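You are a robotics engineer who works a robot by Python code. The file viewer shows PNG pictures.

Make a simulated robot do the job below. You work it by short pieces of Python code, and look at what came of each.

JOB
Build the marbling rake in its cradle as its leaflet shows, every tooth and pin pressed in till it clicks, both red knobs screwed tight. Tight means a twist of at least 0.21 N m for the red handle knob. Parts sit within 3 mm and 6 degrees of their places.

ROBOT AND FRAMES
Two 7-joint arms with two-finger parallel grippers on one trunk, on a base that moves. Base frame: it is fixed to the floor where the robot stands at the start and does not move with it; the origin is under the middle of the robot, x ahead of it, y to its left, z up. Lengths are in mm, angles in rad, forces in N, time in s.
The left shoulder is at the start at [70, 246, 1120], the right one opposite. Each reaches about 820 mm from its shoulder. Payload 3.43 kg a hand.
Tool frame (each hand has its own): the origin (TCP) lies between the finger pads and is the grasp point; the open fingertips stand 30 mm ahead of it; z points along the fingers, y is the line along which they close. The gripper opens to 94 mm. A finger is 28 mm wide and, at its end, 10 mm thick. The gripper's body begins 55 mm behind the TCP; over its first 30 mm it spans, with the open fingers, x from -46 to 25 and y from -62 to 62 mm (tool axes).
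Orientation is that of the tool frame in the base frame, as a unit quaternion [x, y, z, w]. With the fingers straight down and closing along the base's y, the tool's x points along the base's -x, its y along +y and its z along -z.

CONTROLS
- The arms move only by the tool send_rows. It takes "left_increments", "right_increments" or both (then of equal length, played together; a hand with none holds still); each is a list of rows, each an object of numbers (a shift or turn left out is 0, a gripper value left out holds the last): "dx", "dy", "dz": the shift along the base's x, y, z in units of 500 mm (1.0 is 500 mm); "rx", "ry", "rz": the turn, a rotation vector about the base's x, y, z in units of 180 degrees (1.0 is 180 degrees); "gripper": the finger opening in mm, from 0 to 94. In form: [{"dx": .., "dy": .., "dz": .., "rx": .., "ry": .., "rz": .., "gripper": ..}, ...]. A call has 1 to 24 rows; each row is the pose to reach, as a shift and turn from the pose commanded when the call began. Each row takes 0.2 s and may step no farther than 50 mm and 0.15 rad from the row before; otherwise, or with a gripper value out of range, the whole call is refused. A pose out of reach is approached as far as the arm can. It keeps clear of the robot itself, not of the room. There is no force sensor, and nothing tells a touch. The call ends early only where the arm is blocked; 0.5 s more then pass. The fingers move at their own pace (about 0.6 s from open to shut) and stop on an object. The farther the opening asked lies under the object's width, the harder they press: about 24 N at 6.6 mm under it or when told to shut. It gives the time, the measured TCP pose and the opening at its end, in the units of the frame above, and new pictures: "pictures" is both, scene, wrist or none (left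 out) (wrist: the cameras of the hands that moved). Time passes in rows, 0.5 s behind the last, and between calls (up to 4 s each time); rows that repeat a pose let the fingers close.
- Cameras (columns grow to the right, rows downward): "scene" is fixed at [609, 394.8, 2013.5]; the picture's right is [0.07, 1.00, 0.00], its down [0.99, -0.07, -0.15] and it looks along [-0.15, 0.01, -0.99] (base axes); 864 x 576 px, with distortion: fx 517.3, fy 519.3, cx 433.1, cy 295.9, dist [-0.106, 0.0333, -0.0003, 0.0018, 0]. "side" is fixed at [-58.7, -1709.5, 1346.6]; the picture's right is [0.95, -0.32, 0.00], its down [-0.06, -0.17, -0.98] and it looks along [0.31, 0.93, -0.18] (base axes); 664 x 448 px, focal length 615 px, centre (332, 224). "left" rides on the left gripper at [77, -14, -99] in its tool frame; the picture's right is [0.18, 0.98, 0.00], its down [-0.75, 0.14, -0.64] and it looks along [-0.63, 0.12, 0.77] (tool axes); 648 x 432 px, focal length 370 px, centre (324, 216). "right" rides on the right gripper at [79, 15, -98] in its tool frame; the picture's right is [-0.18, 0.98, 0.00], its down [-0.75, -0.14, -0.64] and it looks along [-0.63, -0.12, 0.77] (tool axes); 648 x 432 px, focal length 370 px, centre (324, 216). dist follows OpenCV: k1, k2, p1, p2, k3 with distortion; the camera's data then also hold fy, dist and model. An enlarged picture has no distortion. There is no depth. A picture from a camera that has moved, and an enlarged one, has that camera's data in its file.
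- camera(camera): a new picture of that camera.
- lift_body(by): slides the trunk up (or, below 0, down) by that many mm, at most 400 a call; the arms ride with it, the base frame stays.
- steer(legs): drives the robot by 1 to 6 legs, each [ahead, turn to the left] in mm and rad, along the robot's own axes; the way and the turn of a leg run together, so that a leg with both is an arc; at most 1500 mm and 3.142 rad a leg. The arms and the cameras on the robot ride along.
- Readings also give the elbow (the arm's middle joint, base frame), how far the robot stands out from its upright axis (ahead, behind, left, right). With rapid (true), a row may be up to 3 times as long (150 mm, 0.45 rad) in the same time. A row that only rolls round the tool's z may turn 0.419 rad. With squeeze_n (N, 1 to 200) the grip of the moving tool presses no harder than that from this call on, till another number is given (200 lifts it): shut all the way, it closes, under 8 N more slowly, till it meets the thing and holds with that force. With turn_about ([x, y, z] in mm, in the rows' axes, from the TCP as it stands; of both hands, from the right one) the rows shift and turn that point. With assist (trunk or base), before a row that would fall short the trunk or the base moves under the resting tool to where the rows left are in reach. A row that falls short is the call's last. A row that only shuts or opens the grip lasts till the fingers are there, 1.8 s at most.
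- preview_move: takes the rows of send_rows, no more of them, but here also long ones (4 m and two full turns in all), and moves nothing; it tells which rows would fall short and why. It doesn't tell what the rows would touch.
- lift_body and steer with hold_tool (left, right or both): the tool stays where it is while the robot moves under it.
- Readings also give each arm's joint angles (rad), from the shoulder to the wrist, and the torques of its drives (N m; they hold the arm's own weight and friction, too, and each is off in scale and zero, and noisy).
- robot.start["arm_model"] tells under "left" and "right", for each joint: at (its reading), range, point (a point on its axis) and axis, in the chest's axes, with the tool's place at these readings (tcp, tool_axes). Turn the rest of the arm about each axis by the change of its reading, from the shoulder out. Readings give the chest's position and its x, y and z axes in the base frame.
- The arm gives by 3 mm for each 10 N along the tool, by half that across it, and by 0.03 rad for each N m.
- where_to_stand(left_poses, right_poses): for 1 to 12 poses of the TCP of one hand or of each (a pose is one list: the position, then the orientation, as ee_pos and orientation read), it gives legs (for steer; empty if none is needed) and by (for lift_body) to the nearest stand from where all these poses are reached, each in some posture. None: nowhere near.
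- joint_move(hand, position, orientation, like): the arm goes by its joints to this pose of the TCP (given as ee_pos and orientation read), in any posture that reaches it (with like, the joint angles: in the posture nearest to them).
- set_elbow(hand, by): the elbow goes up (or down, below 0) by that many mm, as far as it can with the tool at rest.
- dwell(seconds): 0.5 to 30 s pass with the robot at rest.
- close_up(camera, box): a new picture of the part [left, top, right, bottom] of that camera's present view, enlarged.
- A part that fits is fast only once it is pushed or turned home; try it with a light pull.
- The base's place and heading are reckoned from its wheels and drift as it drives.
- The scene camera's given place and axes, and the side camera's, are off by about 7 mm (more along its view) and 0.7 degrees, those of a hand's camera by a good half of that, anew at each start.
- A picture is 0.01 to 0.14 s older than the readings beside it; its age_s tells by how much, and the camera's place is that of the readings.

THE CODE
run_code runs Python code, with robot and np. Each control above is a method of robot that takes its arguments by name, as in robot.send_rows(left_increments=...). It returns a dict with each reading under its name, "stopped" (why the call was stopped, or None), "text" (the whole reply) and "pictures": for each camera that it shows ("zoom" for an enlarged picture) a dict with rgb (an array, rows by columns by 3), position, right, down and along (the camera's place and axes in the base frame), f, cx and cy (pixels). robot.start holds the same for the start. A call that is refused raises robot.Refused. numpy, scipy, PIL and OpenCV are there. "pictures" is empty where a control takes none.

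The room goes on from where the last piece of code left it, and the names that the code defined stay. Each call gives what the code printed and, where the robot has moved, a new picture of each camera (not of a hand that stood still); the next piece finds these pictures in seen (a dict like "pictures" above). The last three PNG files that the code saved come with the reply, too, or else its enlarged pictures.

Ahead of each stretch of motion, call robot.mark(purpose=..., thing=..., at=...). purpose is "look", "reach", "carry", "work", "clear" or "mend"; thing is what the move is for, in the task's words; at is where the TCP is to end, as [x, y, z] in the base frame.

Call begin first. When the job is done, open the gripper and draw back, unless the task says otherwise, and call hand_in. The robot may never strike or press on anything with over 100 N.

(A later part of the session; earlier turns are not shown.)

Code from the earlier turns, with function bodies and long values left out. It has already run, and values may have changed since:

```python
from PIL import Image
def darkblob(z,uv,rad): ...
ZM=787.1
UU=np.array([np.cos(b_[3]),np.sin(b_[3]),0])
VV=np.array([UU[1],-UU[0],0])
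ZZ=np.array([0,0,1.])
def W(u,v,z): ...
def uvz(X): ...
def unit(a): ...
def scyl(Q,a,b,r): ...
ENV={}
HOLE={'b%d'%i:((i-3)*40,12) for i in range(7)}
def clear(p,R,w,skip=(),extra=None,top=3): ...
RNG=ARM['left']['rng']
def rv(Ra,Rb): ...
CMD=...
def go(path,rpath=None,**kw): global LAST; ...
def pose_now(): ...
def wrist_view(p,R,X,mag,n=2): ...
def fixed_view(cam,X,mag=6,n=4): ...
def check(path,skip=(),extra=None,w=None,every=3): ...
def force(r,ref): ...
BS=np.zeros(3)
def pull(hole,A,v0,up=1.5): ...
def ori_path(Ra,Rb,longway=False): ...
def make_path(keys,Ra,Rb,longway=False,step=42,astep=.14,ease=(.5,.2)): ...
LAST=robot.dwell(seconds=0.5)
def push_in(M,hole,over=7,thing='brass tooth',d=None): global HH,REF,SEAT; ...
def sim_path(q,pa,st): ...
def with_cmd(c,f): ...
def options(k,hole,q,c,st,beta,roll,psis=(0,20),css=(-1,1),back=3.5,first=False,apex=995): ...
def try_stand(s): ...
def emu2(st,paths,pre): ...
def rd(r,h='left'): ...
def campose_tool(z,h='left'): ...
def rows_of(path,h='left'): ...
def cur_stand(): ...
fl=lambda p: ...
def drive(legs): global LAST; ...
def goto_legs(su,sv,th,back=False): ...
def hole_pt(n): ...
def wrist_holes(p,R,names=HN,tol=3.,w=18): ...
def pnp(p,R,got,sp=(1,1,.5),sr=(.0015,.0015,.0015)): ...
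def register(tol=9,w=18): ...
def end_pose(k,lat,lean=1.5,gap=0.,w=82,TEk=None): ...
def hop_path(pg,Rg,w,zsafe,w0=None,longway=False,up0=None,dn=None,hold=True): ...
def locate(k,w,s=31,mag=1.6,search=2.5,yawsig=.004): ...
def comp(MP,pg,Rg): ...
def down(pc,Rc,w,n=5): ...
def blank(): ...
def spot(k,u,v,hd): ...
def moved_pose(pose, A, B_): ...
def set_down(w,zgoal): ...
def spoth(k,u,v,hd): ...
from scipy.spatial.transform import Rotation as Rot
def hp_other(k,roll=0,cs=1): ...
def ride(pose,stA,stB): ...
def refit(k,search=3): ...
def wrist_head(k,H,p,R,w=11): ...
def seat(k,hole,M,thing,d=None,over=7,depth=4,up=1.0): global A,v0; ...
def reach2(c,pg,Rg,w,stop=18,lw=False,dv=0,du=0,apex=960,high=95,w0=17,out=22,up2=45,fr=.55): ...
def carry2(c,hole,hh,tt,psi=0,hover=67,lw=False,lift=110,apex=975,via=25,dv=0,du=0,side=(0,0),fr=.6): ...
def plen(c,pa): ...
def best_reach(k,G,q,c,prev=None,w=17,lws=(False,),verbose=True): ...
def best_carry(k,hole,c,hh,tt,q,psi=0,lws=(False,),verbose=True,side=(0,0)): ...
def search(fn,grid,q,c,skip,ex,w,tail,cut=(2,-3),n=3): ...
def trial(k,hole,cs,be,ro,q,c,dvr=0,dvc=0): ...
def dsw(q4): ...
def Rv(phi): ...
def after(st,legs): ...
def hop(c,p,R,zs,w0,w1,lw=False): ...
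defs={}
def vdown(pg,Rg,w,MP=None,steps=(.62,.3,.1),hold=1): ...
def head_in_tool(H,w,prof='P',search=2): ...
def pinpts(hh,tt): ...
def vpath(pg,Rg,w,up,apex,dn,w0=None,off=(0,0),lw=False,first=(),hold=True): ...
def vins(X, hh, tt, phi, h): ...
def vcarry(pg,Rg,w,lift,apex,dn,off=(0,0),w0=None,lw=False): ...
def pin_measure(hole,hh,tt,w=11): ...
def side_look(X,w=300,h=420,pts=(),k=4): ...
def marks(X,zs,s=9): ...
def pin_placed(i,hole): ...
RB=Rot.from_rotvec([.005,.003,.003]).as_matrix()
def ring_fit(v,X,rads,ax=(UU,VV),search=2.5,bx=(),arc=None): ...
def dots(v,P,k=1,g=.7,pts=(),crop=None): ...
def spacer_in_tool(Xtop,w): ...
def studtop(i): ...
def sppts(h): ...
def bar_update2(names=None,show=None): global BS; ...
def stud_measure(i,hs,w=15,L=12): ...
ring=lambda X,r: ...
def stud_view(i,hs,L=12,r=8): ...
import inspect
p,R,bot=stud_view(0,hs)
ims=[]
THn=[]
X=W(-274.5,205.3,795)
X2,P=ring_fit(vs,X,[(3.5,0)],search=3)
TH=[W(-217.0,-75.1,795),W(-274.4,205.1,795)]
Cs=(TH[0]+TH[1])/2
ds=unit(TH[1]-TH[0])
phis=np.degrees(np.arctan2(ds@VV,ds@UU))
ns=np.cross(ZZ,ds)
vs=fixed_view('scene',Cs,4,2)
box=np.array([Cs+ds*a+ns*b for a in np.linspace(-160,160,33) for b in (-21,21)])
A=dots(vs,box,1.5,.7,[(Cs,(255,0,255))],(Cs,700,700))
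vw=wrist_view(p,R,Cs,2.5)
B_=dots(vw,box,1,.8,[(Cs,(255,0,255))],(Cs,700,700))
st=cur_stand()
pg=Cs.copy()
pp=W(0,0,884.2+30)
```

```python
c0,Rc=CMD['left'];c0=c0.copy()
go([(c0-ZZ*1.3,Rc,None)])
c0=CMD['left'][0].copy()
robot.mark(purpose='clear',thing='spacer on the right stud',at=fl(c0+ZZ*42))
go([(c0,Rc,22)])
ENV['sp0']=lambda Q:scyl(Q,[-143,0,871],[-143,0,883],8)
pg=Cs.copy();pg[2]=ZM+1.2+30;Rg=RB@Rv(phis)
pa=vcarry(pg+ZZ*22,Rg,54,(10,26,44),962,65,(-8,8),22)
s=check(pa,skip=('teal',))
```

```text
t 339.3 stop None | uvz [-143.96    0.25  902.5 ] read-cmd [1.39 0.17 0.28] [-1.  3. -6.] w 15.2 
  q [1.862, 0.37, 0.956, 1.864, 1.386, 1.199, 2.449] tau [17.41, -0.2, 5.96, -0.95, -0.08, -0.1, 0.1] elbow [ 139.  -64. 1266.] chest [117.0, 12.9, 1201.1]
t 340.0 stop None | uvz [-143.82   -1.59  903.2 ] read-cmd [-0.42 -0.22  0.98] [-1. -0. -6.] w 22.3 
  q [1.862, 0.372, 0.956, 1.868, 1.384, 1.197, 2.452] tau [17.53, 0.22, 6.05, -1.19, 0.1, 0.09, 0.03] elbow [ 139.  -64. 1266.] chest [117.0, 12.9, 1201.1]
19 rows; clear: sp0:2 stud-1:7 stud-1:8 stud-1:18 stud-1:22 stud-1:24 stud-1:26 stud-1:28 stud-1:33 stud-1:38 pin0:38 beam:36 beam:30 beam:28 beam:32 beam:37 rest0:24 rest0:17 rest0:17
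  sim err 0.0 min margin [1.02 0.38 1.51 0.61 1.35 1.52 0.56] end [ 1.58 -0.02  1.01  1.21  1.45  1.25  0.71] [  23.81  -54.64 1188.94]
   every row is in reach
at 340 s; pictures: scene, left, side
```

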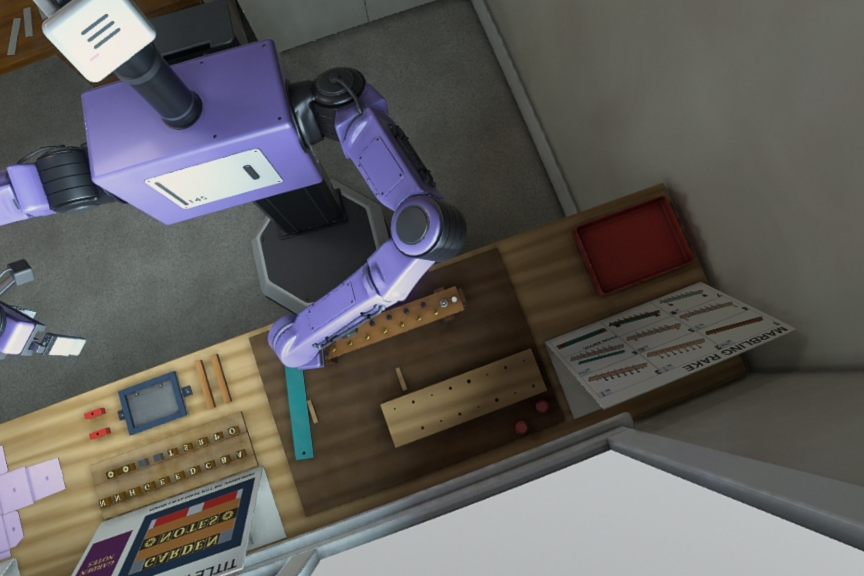

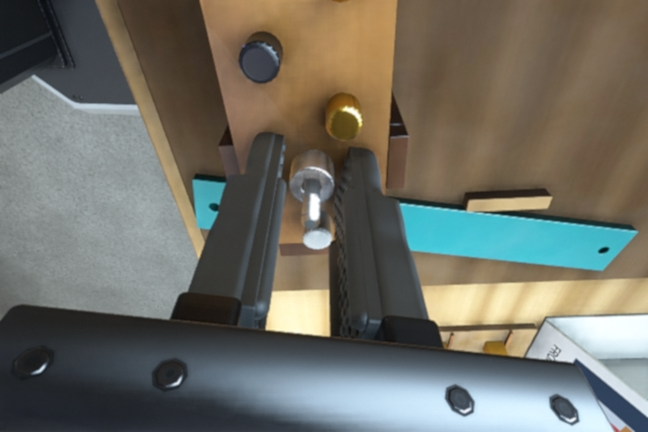

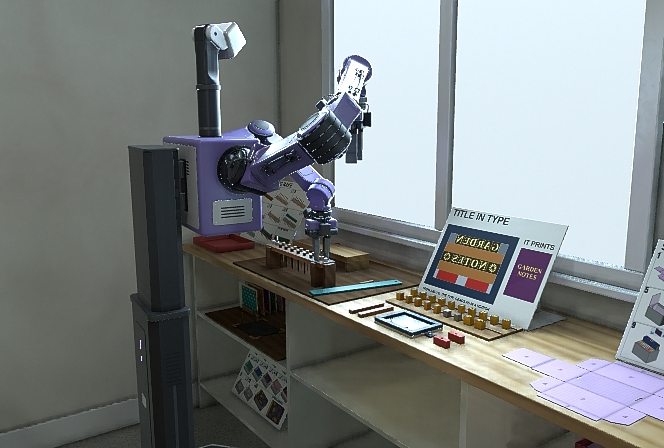

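```python
robot.mark(purpose='reach',thing='teal strip',at=fl(pg))
go(pa)
p,R=pose_now();print(uvz(p),rv(Rv(phis),R)*1000)
vw=wrist_view(p,R,Cs,1.8)
box=np.array([Cs+ds*a+ns*b for a in np.linspace(-160,160,33) for b in (-21,21)])
A=dots(vw,box,1,.8,[(Cs,(255,0,255))],(Cs,800,700))
S=studtop(0);vs=fixed_view('side',S);B_=dots(vs,None,6,.85,[(S,(0,0,255))]+marks(S,(-20.5,-32.5),8),(S-ZZ*14,560,700))
Image.fromarray(np.hstack([A,B_])).save('a.png')
```

```text
t 344.2 stop None | uvz [-243.44   63.87  839.  ] read-cmd [-1.73  1.84 -1.27] [ 0.  9. -1.] w 53.3 
  q [1.595, -0.024, 0.988, 1.21, 1.492, 1.234, 0.7] tau [20.08, -0.77, 5.49, -1.39, -0.07, -0.13, 0.11] elbow [  24.  -56. 1194.] chest [117.0, 12.9, 1201.1]
[-243.16   64.63  838.9 ] [ 4.07 10.97  0.38]
at 344 s; pictures: scene, left, side, a.png
```

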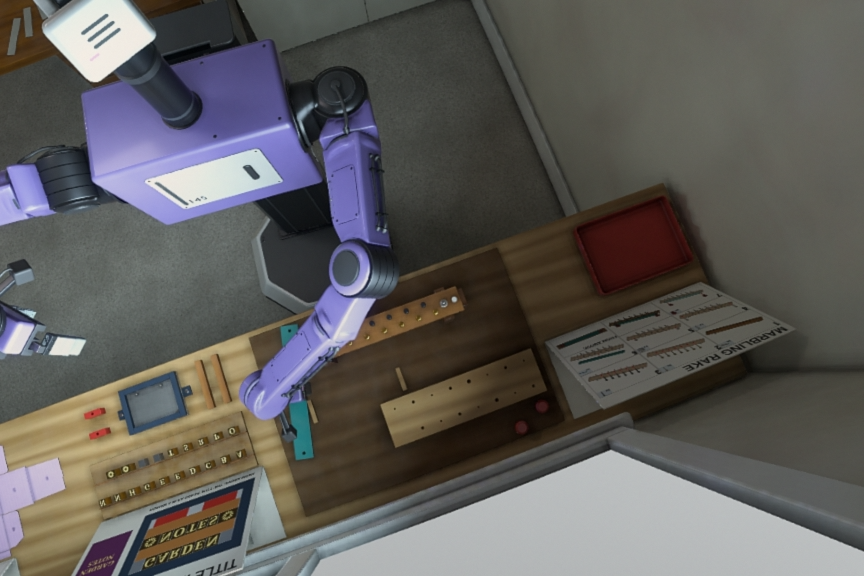

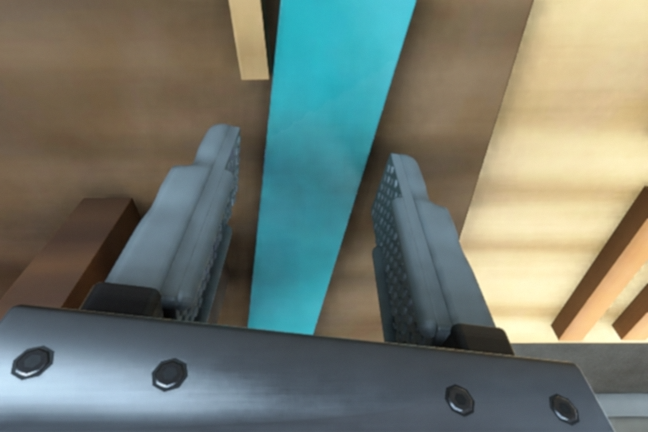

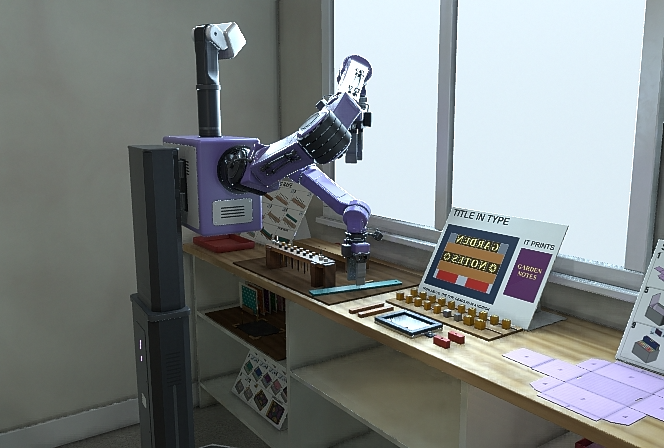

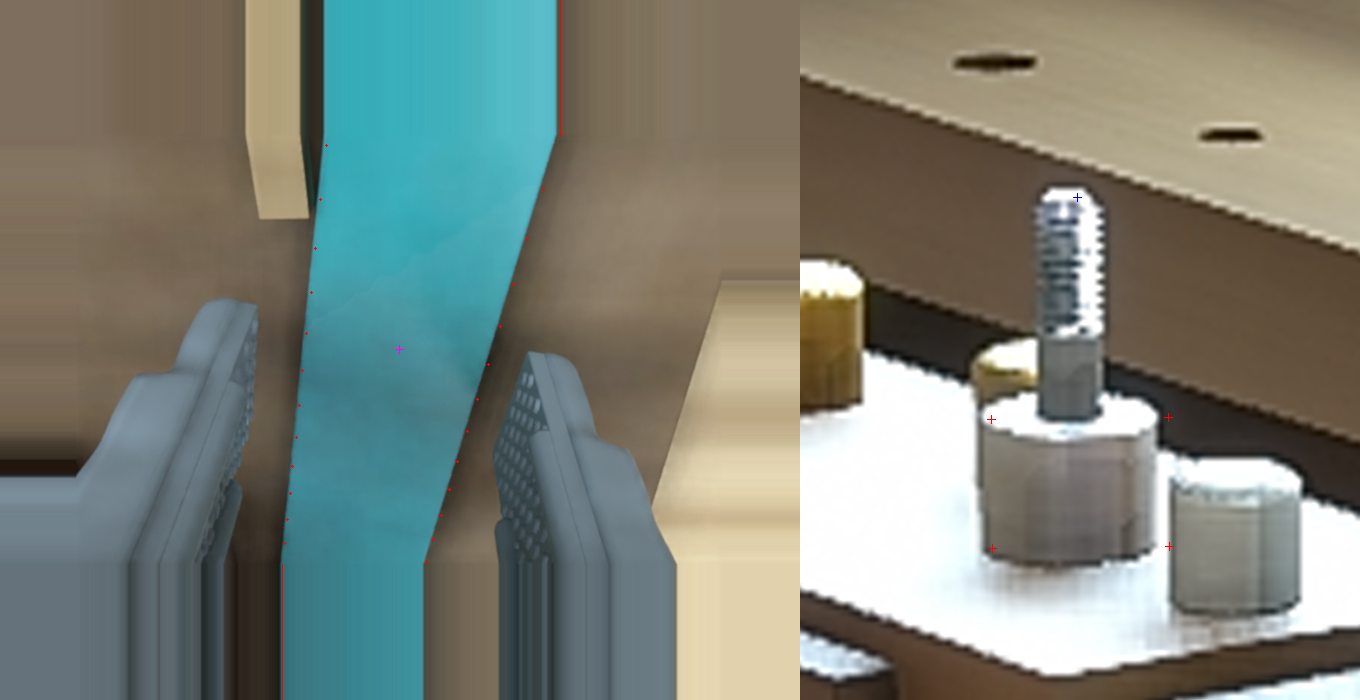

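```python
REF=LAST
vdown(pg+ZZ*1.3-ns*.6,Rv(phis),54,(p,R))
p,R=pose_now();print(uvz(p),'tips',p[2]-30-ZM,'rot',rv(Rv(phis),R)*1000,'force',force(LAST,REF),'off along/across',(p-Cs)@ds,(p-Cs)@ns)
vs=fixed_view('side',Cs);B_=dots(vs,None,6,.85,[(p+R@np.array([x,y,30]),(0,200,0)) for x in (-14,14) for y in (-27,27,-37,37)],(Cs,1100,600))
Image.fromarray(B_).save('a.png')
```

```text
t 345.3 stop None | uvz [-248.9    65.67  819.7 ] read-cmd [ 0.42  0.05 -1.23] [1. 2. 2.] w 53.3 
  q [1.552, -0.049, 0.977, 1.166, 1.475, 1.201, 0.712] tau [19.78, -1.3, 5.26, -1.47, -0.08, -0.14, 0.06] elbow [  18.  -62. 1178.] chest [117.1, 12.9, 1201.1]
[-248.96   65.4   819.94] tips 2.8744760233968236 rot [ 1.24 -4.82  2.  ] force [ 0.2 -0.1  0.9] off along/across 1.0448354652640413 -3.1124895996461173
at 345 s; pictures: scene, left, side, a.png
```

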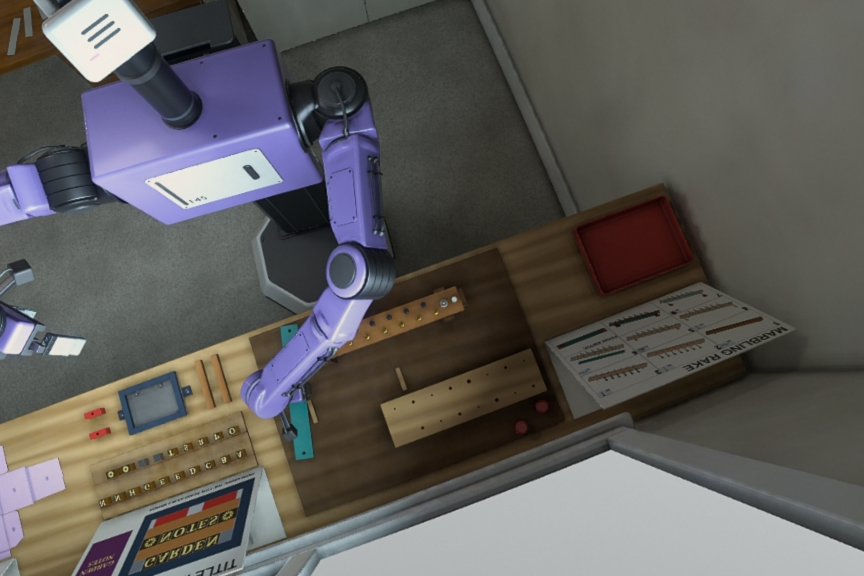

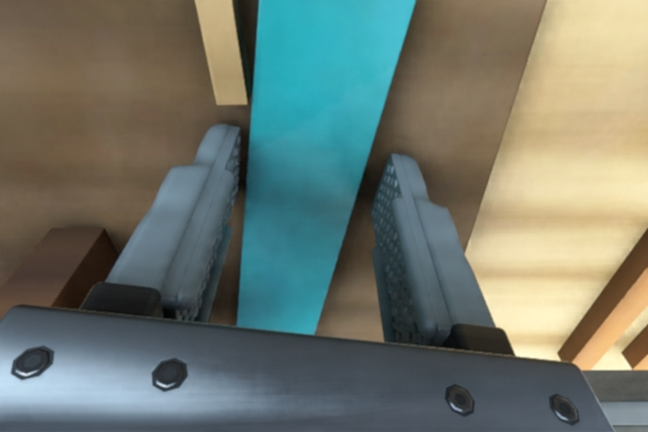

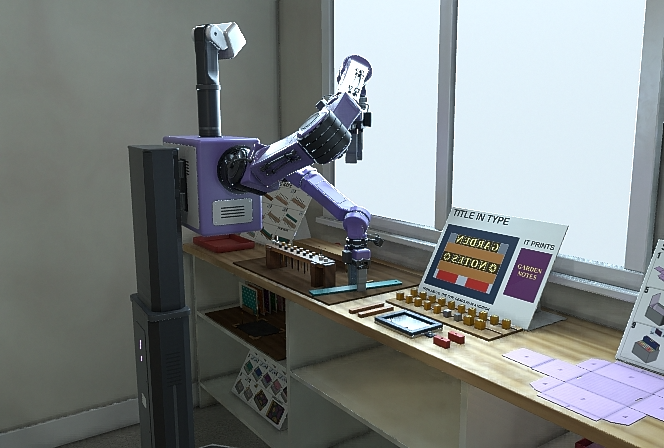

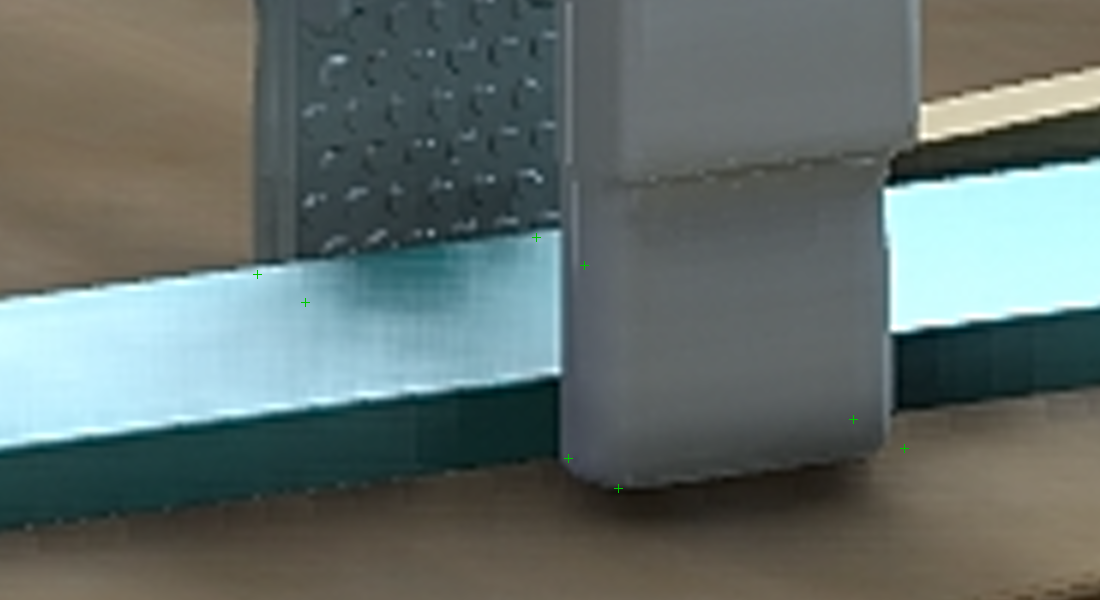

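```python
c0,Rc=CMD['left'];c1=c0+ns*2.0-ZZ*1.2
go([(c1,Rc,50),(c1,Rc,32)])
p,R=pose_now();print(uvz(p),'tips',p[2]-30-ZM,'rot',rv(Rv(phis),R)*1000,'force',force(LAST,REF),'off along/across',(p-Cs)@ds,(p-Cs)@ns)
ims=[];THg=[]
for X in TH:
    vs=fixed_view('scene',X,6,2);X2,P=ring_fit(vs,X,[(3.7,0)],search=5);print('scene',uvz(X2),'in tool',R.T@(X2-p));THg.append(X2);ims.append(dots(vs,P[::3],5,.8,(),(X,300,300)))
vs=fixed_view('side',Cs);B_=dots(vs,None,6,.85,[(p+R@np.array([x,y,30]),(0,200,0)) for x in (-14,14) for y in (-21,21,-31,31)],(Cs,800,600))
Image.fromarray(np.hstack([np.vstack(ims),B_])).save('a.png');PG=(p,R)
```

```text
t 346.1 stop None | uvz [-245.96   64.26  818.4 ] read-cmd [-1.6   0.46 -1.33] [ 3.  2. -4.] w 41.2 
  q [1.553, -0.045, 0.976, 1.173, 1.473, 1.197, 0.716] tau [20.35, 0.4, 5.18, -1.09, -0.13, -0.14, 0.08] elbow [  22.  -56. 1178.] chest [117.0, 12.8, 1201.1]
[-246.74   64.83  818.88] tips 1.8179024184805712 rot [ 2.99 -6.23 -0.87] force [-0.5 -0.2  0.3] off along/across 0.04049055736185554 -1.0533018901554756
scene [-218.95  -75.9   795.  ] in tool [-143.59    1.2    22.95]
scene [-276.45  204.    795.  ] in tool [142.15   1.11  24.8 ]
at 346 s; pictures: scene, left, side, a.png
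```

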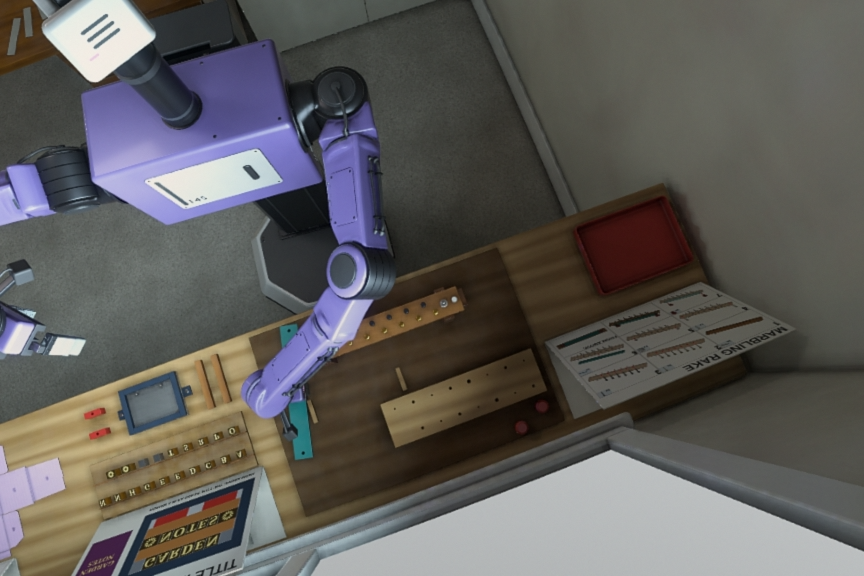

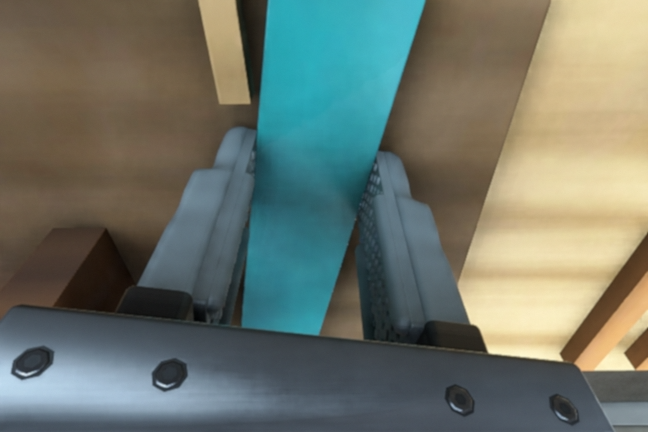

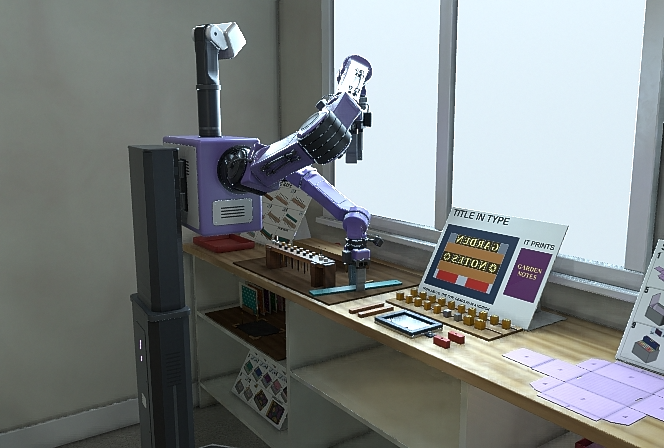

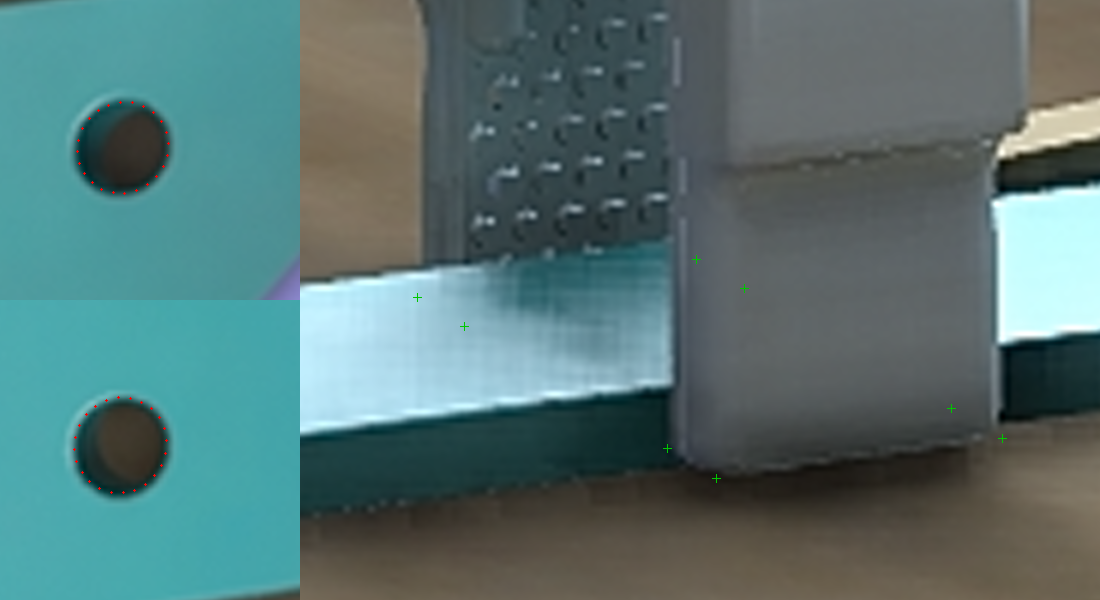

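```python
p,R=PG
hT=[R.T@(X-p) for X in THg]   # hole tops in the tool frame
hm=(hT[0]+hT[1])/2;ax_t=unit(hT[1]-hT[0]);up_t=R.T@ZZ;up_t=unit(up_t-ax_t*(up_t@ax_t));print(hm,ax_t,up_t)
Ft=np.array([ax_t,np.cross(up_t,ax_t),up_t]).T
stp=np.array([hm+Ft@np.array([a,b,c]) for a in np.linspace(-161,161,33) for b in (-21,0,21) for c in (0,-8)])
def strip_pose(h):
    S0,S1=studtop(0),studtop(1);a=unit(S0-S1);Fw=np.array([a,np.cross(ZZ,a),ZZ]).T;Rg=Fw@Ft.T
    return (S0+S1)/2+ZZ*(h+8)-Rg@hm,Rg
ph,Rh=strip_pose(9);print(uvz(ph),rv(Rv(180),Rh)*1000)
c0,Rc=CMD['left']
pre=[(c0+ZZ*z-ns*d,Rc,None) for z,d in ((4,0.3),(16,1.5),(40,3))]
a=pre[-1][0]
keys=[(a,0,0,40),(c0+ZZ*110+UU*-3,.0,.0,40),(W(-215,55,968),.15,.15,40),(W(-110,28,982),.6,.6,40),(W(-15,4,972),1,1,40),(ph+ZZ*12,1,1,40),(ph,1,1,40)]
pa=pre+[(x[0],x[1],None) for x in make_path(keys,Rc,RB@Rh)];pa.append(pa[-1])
s=check(pa,skip=('teal',),extra=stp,w=42)
```

```text
[-0.72  1.16 23.88] [ 1.   -0.    0.01] [ 0.01 -0.   -1.  ]
[ -0.53   1.15 944.38] [-5.5  -4.19  1.49]
18 rows; clear: mat:2 rest0:4 stop-1:18 stop-1:18 stop-1:16 pin0:32 stud-1:32 stud-1:34 stud-1:39 stud-1:42 stud-1:45 stud-1:46 stud-1:42 stud-1:37 stud-1:31 stud-1:16 stud-1:8 stud-1:8
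  sim err 0.0 min margin [0.83 0.36 1.48 0.38 1.35 1.48 2.27] end [ 2.1   0.85  0.79  2.13  1.33  1.28 -0.72] [ 266.55 -134.23 1286.87]
   every row is in reach
at 346 s; pictures: scene, side
```

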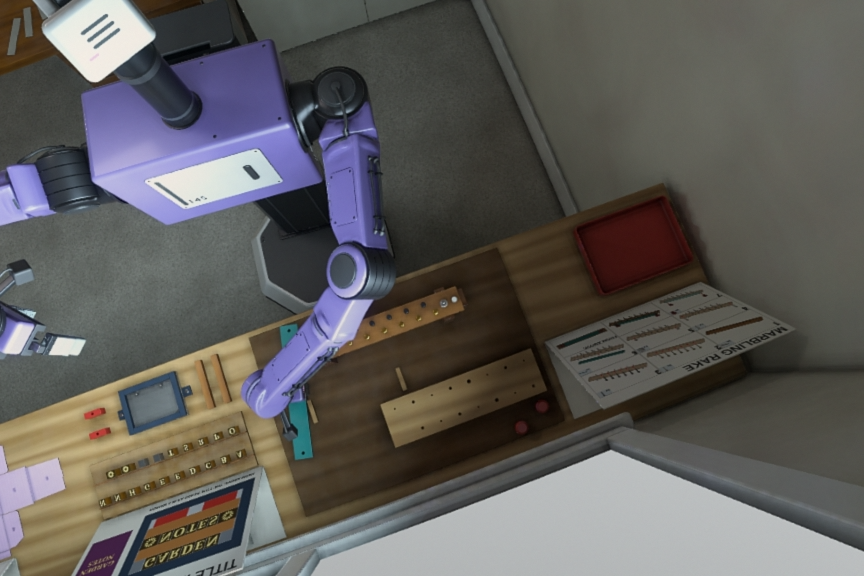

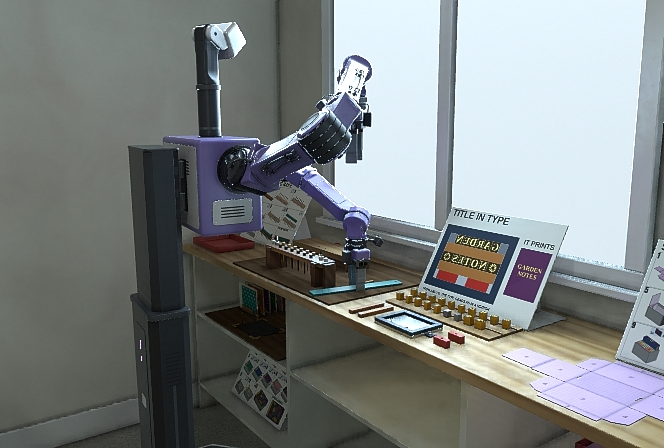

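```python
print(HOLE.keys(),BS)
vis=[n for n in HOLE if HOLE[n][0]>-65]
bar_update2(vis)
print(uvz(studtop(0)),uvz(studtop(1)))
robot.mark(purpose='carry',thing='teal strip over the studs',at=fl(ph-ZZ*29))
go(pa)
def strip_view(zt=None):
    p,R=pose_now();ims=[];ims2=[];out=[]
    for i,h in ((0,hT[1]),(1,hT[0])):
        X=p+R@h;S=studtop(i)
        if zt is not None: X[2]=zt[i]
        vs=fixed_view('scene',X,6,2);X2,P=ring_fit(vs,X,[(3.7,0)],search=5);out.append(X2)
        print('stud',i,'readings',uvz(p+R@h)-uvz(S),'scene',uvz(X2)-uvz(S))
        ims.append(dots(vs,P[::3],4,.8,[(S,(255,0,255))],(X,400,400)))
        vd=fixed_view('side',S);e=np.sign(uvz(S)[0])
        pts=[(S,(0,0,255))]+[(X2+UU*e*17.5+VV*b+ZZ*c,(255,0,0)) for b in(-21,21) for c in (0,-8)]+[(X2,(255,0,255))]
        ims2.append(dots(vd,None,4,.85,pts,(S,500,400)))
    Image.fromarray(np.vstack([np.hstack([ims[i],ims2[i]]) for i in (0,1)])).save('a.png');return p,R,out
p,R,XH=strip_view()
```

```text
dict_keys(['b0', 'b1', 'b2', 'b3', 'b4', 'b5', 'b6', 'k0', 'k1', 'k2', 'k3', 'k4', 'k5', 'P0', 'P1']) [ 0.03  0.05 -0.18]
bar [0.23 0.3  0.05] res [[-0.1, 0.0], [-0.1, -0.1], [0.2, -0.3], [0.1, -0.4], [-0.2, -0.3], [-1.3, -1.2], [-0.0, 0.4], [0.2, 0.4], [-0.1, 0.3], [0.1, 0.0], [0.6, 0.0]]
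[-142.77    0.24  903.5 ] [143.23   0.37 903.5 ]
t 350.1 stop None | uvz [ -1.85   0.51 943.9 ] read-cmd [-0.24 -1.44 -0.48] [0. 1. 3.] w 41.2 
  q [2.133, 0.827, 0.754, 2.129, 1.361, 1.25, -0.712] tau [14.79, -4.0, 5.96, -0.89, 0.06, -0.12, 0.04] elbow [ 263. -136. 1293.] chest [116.7, 12.8, 1198.8]
stud 0 readings [-1.11  0.54 15.36] scene [-1.96  1.84 15.36]
stud 1 readings [-1.38 -1.37 17.2 ] scene [-2.48 -0.22 17.2 ]
at 350 s; pictures: scene, left, side, a.png
```

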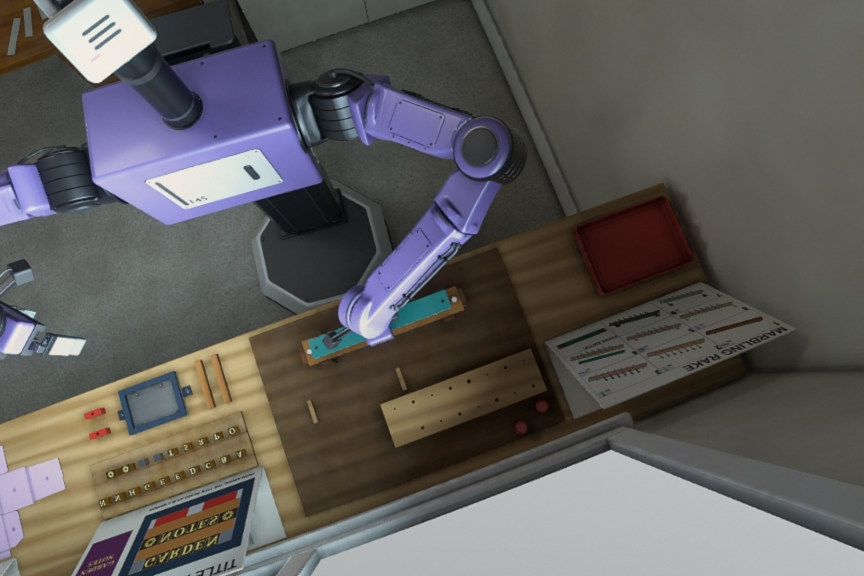

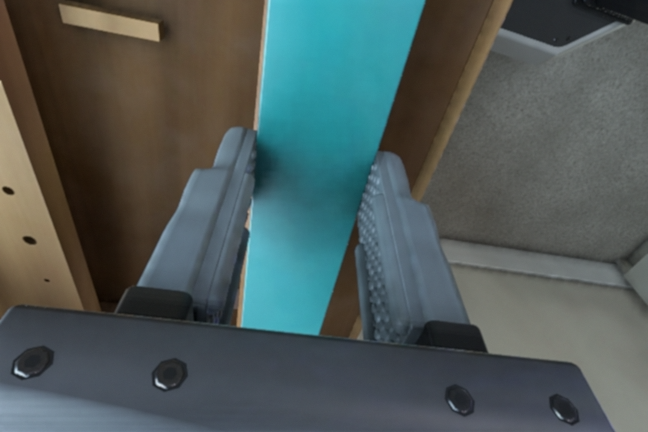

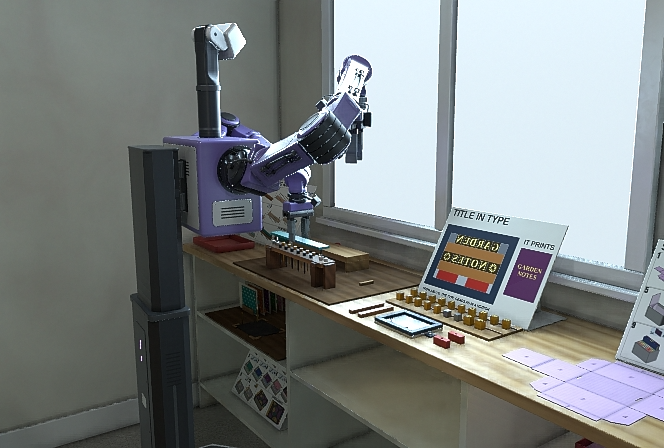

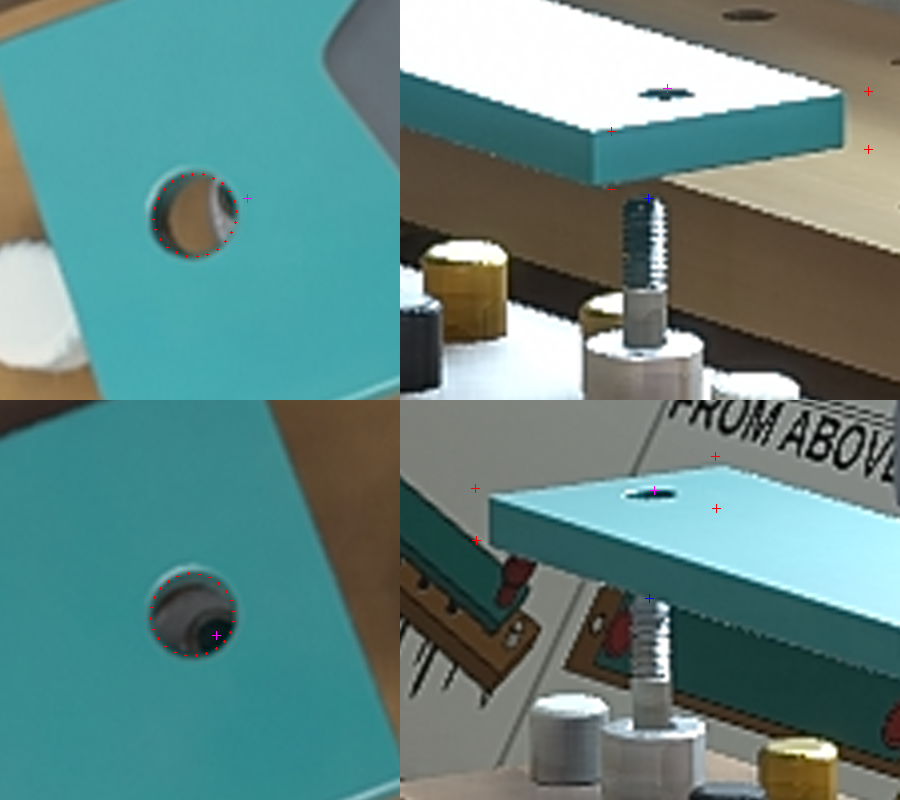

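```python
def strip_corr(XH,h,gain=(1,1,1)):
    S0,S1=studtop(0),studtop(1);a0=unit(XH[0]-XH[1]);a1=unit(S0-S1);r=np.cross(a0,a1)*gain[1]
    m0=(XH[0]+XH[1])/2;m1=(S0+S1)/2+ZZ*(h+8);d=(m1-m0)*[gain[0],gain[0],gain[2]]
    c0,Rc=CMD['left'];dR=Rot.from_rotvec(r).as_matrix();print('shift',uvz(m0+d)-uvz(m0),'turn',r*1000)
    return m0+d+dR@(c0-m0),dR@Rc
XH2=[XH[0]-UU*.39-VV*.04-ZZ*.7,XH[1]-VV*.08-ZZ*.7]
c1,R1=strip_corr(XH2,3,(.85,.9,1));c0,Rc=CMD['left']
REF=LAST
go([(c1+ZZ*2,R1,None),(c1,R1,None),(c1,R1,None)])
print('force',force(LAST,REF))
p,R,XH=strip_view()
```

```text
shift [ 2.05 -0.64 -4.58] turn [-5.57 -1.66 -6.62]
t 351.0 stop None | uvz [  0.12  -0.46 938.3 ] read-cmd [-0.5  -1.76 -1.5 ] [ 6.  3. -1.] w 41.2 
  q [2.124, 0.831, 0.745, 2.129, 1.353, 1.239, -0.716] tau [14.81, -3.81, 6.07, -0.97, -0.05, -0.14, 0.08] elbow [ 262. -133. 1291.] chest [116.8, 12.9, 1198.8]
force [-0.  -0.4 -0.1]
stud 0 readings [ 0.4  -1.57 10.61] scene [ 0.8  -0.12 10.61]
stud 1 readings [ 0.14 -0.94 12.43] scene [ 0.34  0.36 12.43]
at 351 s; pictures: scene, left, side, a.png
```

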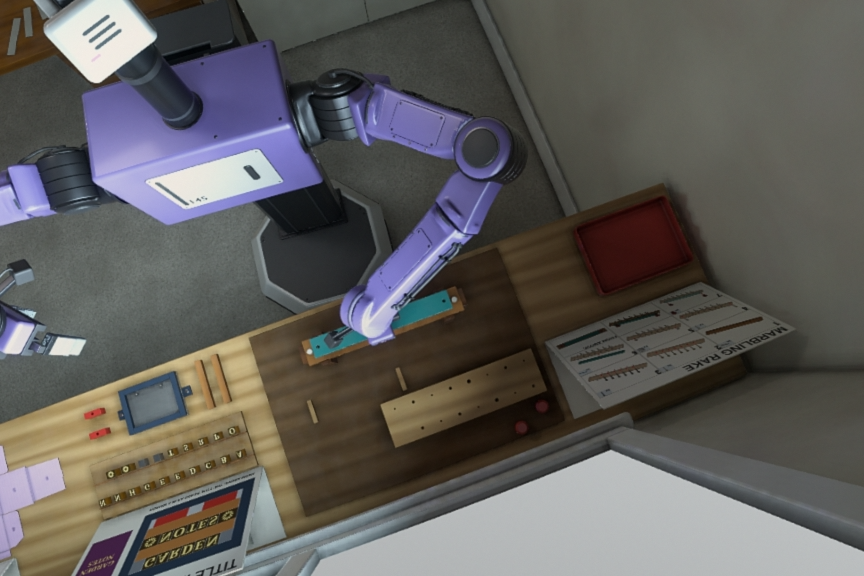

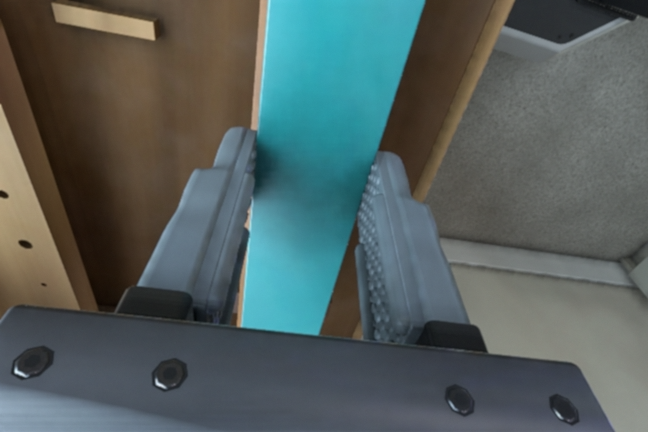

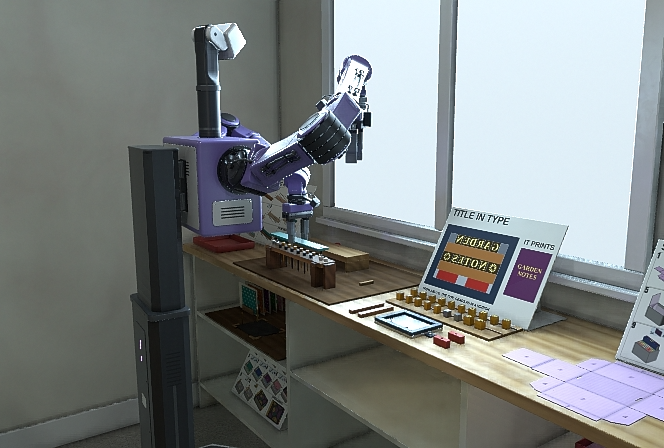

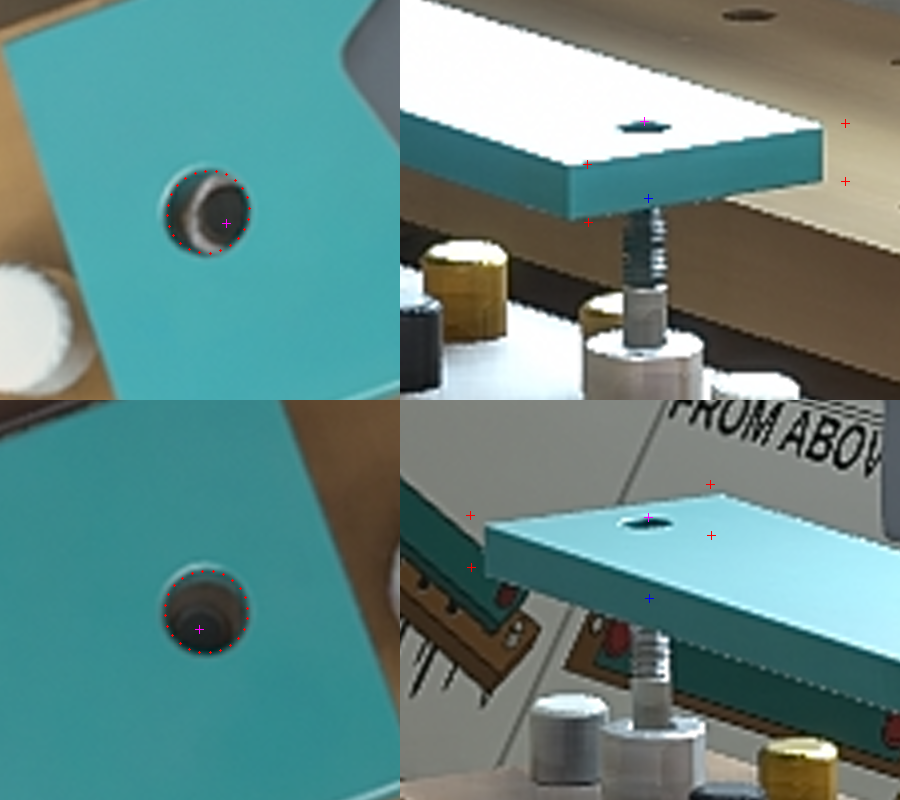

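```python
c0,Rc=CMD['left'];c0=c0.copy();REF=LAST;dd=-.3*UU-.4*VV
go([(c0+dd-ZZ*z,Rc,None) for z in (1.5,4.5,7.5,10,10)])
print('force',force(LAST,REF))
p,R,XH=strip_view()
```

```text
t 352.1 stop None | uvz [  1.4    0.14 929.4 ] read-cmd [ 0.    0.04 -0.4 ] [ 6.  3. -1.] w 41.2 
  q [2.103, 0.827, 0.738, 2.124, 1.34, 1.218, -0.703] tau [14.79, -2.36, 5.75, -0.76, -0.07, -0.08, 0.1] elbow [ 260. -132. 1286.] chest [116.8, 12.9, 1198.8]
force [-0.6  0.1  0.2]
stud 0 readings [ 1.58 -1.12  0.99] scene [ 0.98 -0.17  0.99]
stud 1 readings [ 1.32 -0.57  2.69] scene [0.82 0.28 2.69]
at 352 s; pictures: scene, left, side, a.png
```

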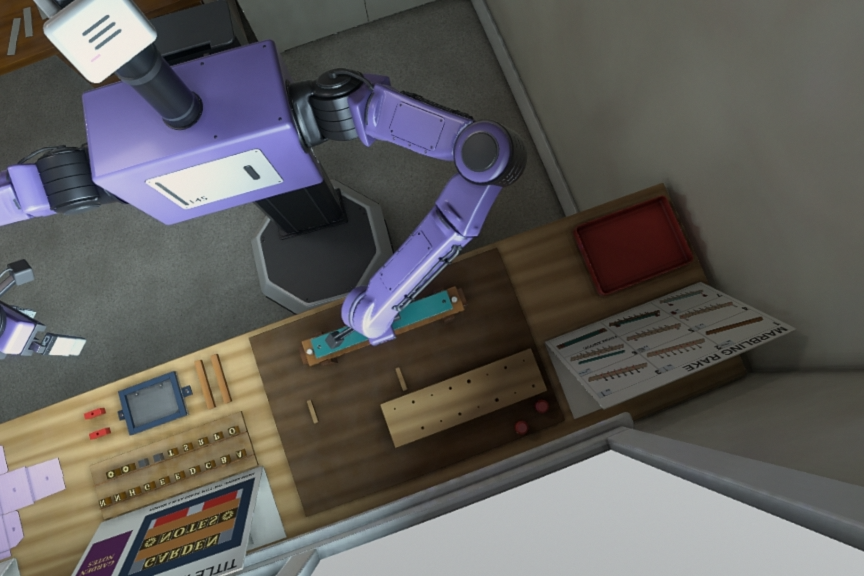

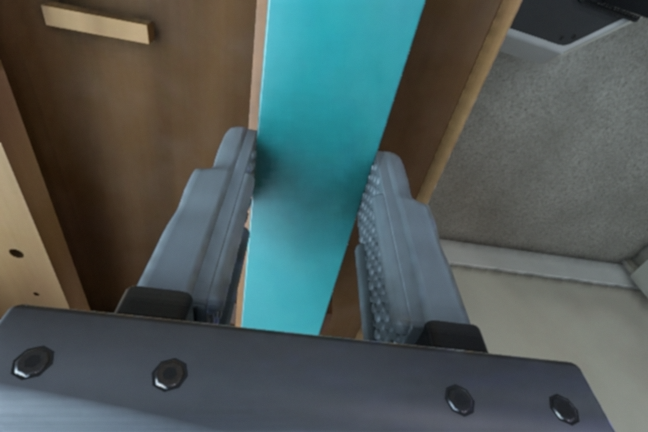

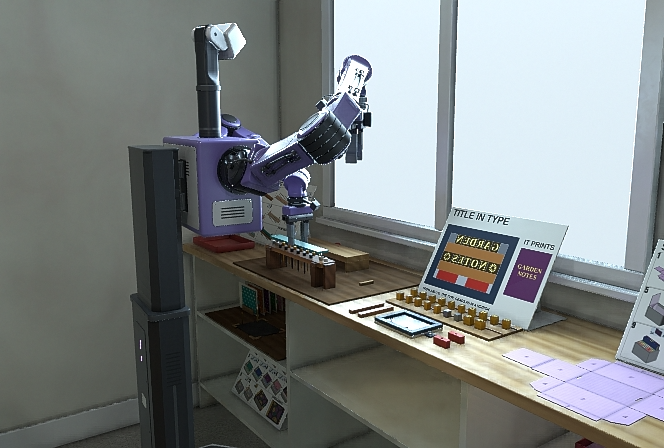

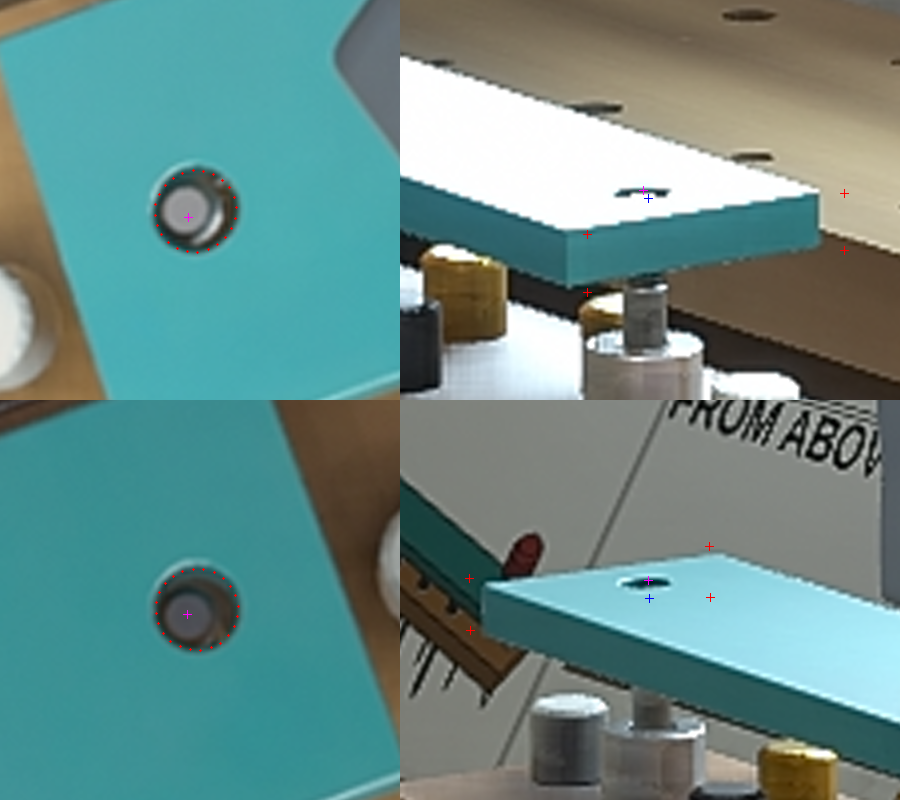

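```python
c0,Rc=CMD['left'];c0=c0.copy();dd=-.6*UU
go([(c0+dd-ZZ*z,Rc,None) for z in (4,9,12.5,14,14)])
print('force',force(LAST,REF))
p,R,XH=strip_view()
```

```text
t 353.5 stop None | uvz [ -1.3   -0.26 915.5 ] read-cmd [ 0.22 -2.09 -0.3 ] [ 2.  1. -3.] w 41.2 
  q [2.066, 0.815, 0.737, 2.112, 1.323, 1.185, -0.681] tau [15.49, -4.0, 5.8, -0.59, -0.02, -0.03, 0.12] elbow [ 262. -127. 1279.] chest [116.6, 12.8, 1198.8]
force [-0.6  0.5 -0.6]
stud 0 readings [ -0.36  -2.25 -11.51] scene [ -1.51  -0.45 -11.51]
stud 1 readings [ -0.62  -1.07 -11.18] scene [ -1.52   0.28 -11.18]
at 354 s; pictures: scene, left, side, a.png
```

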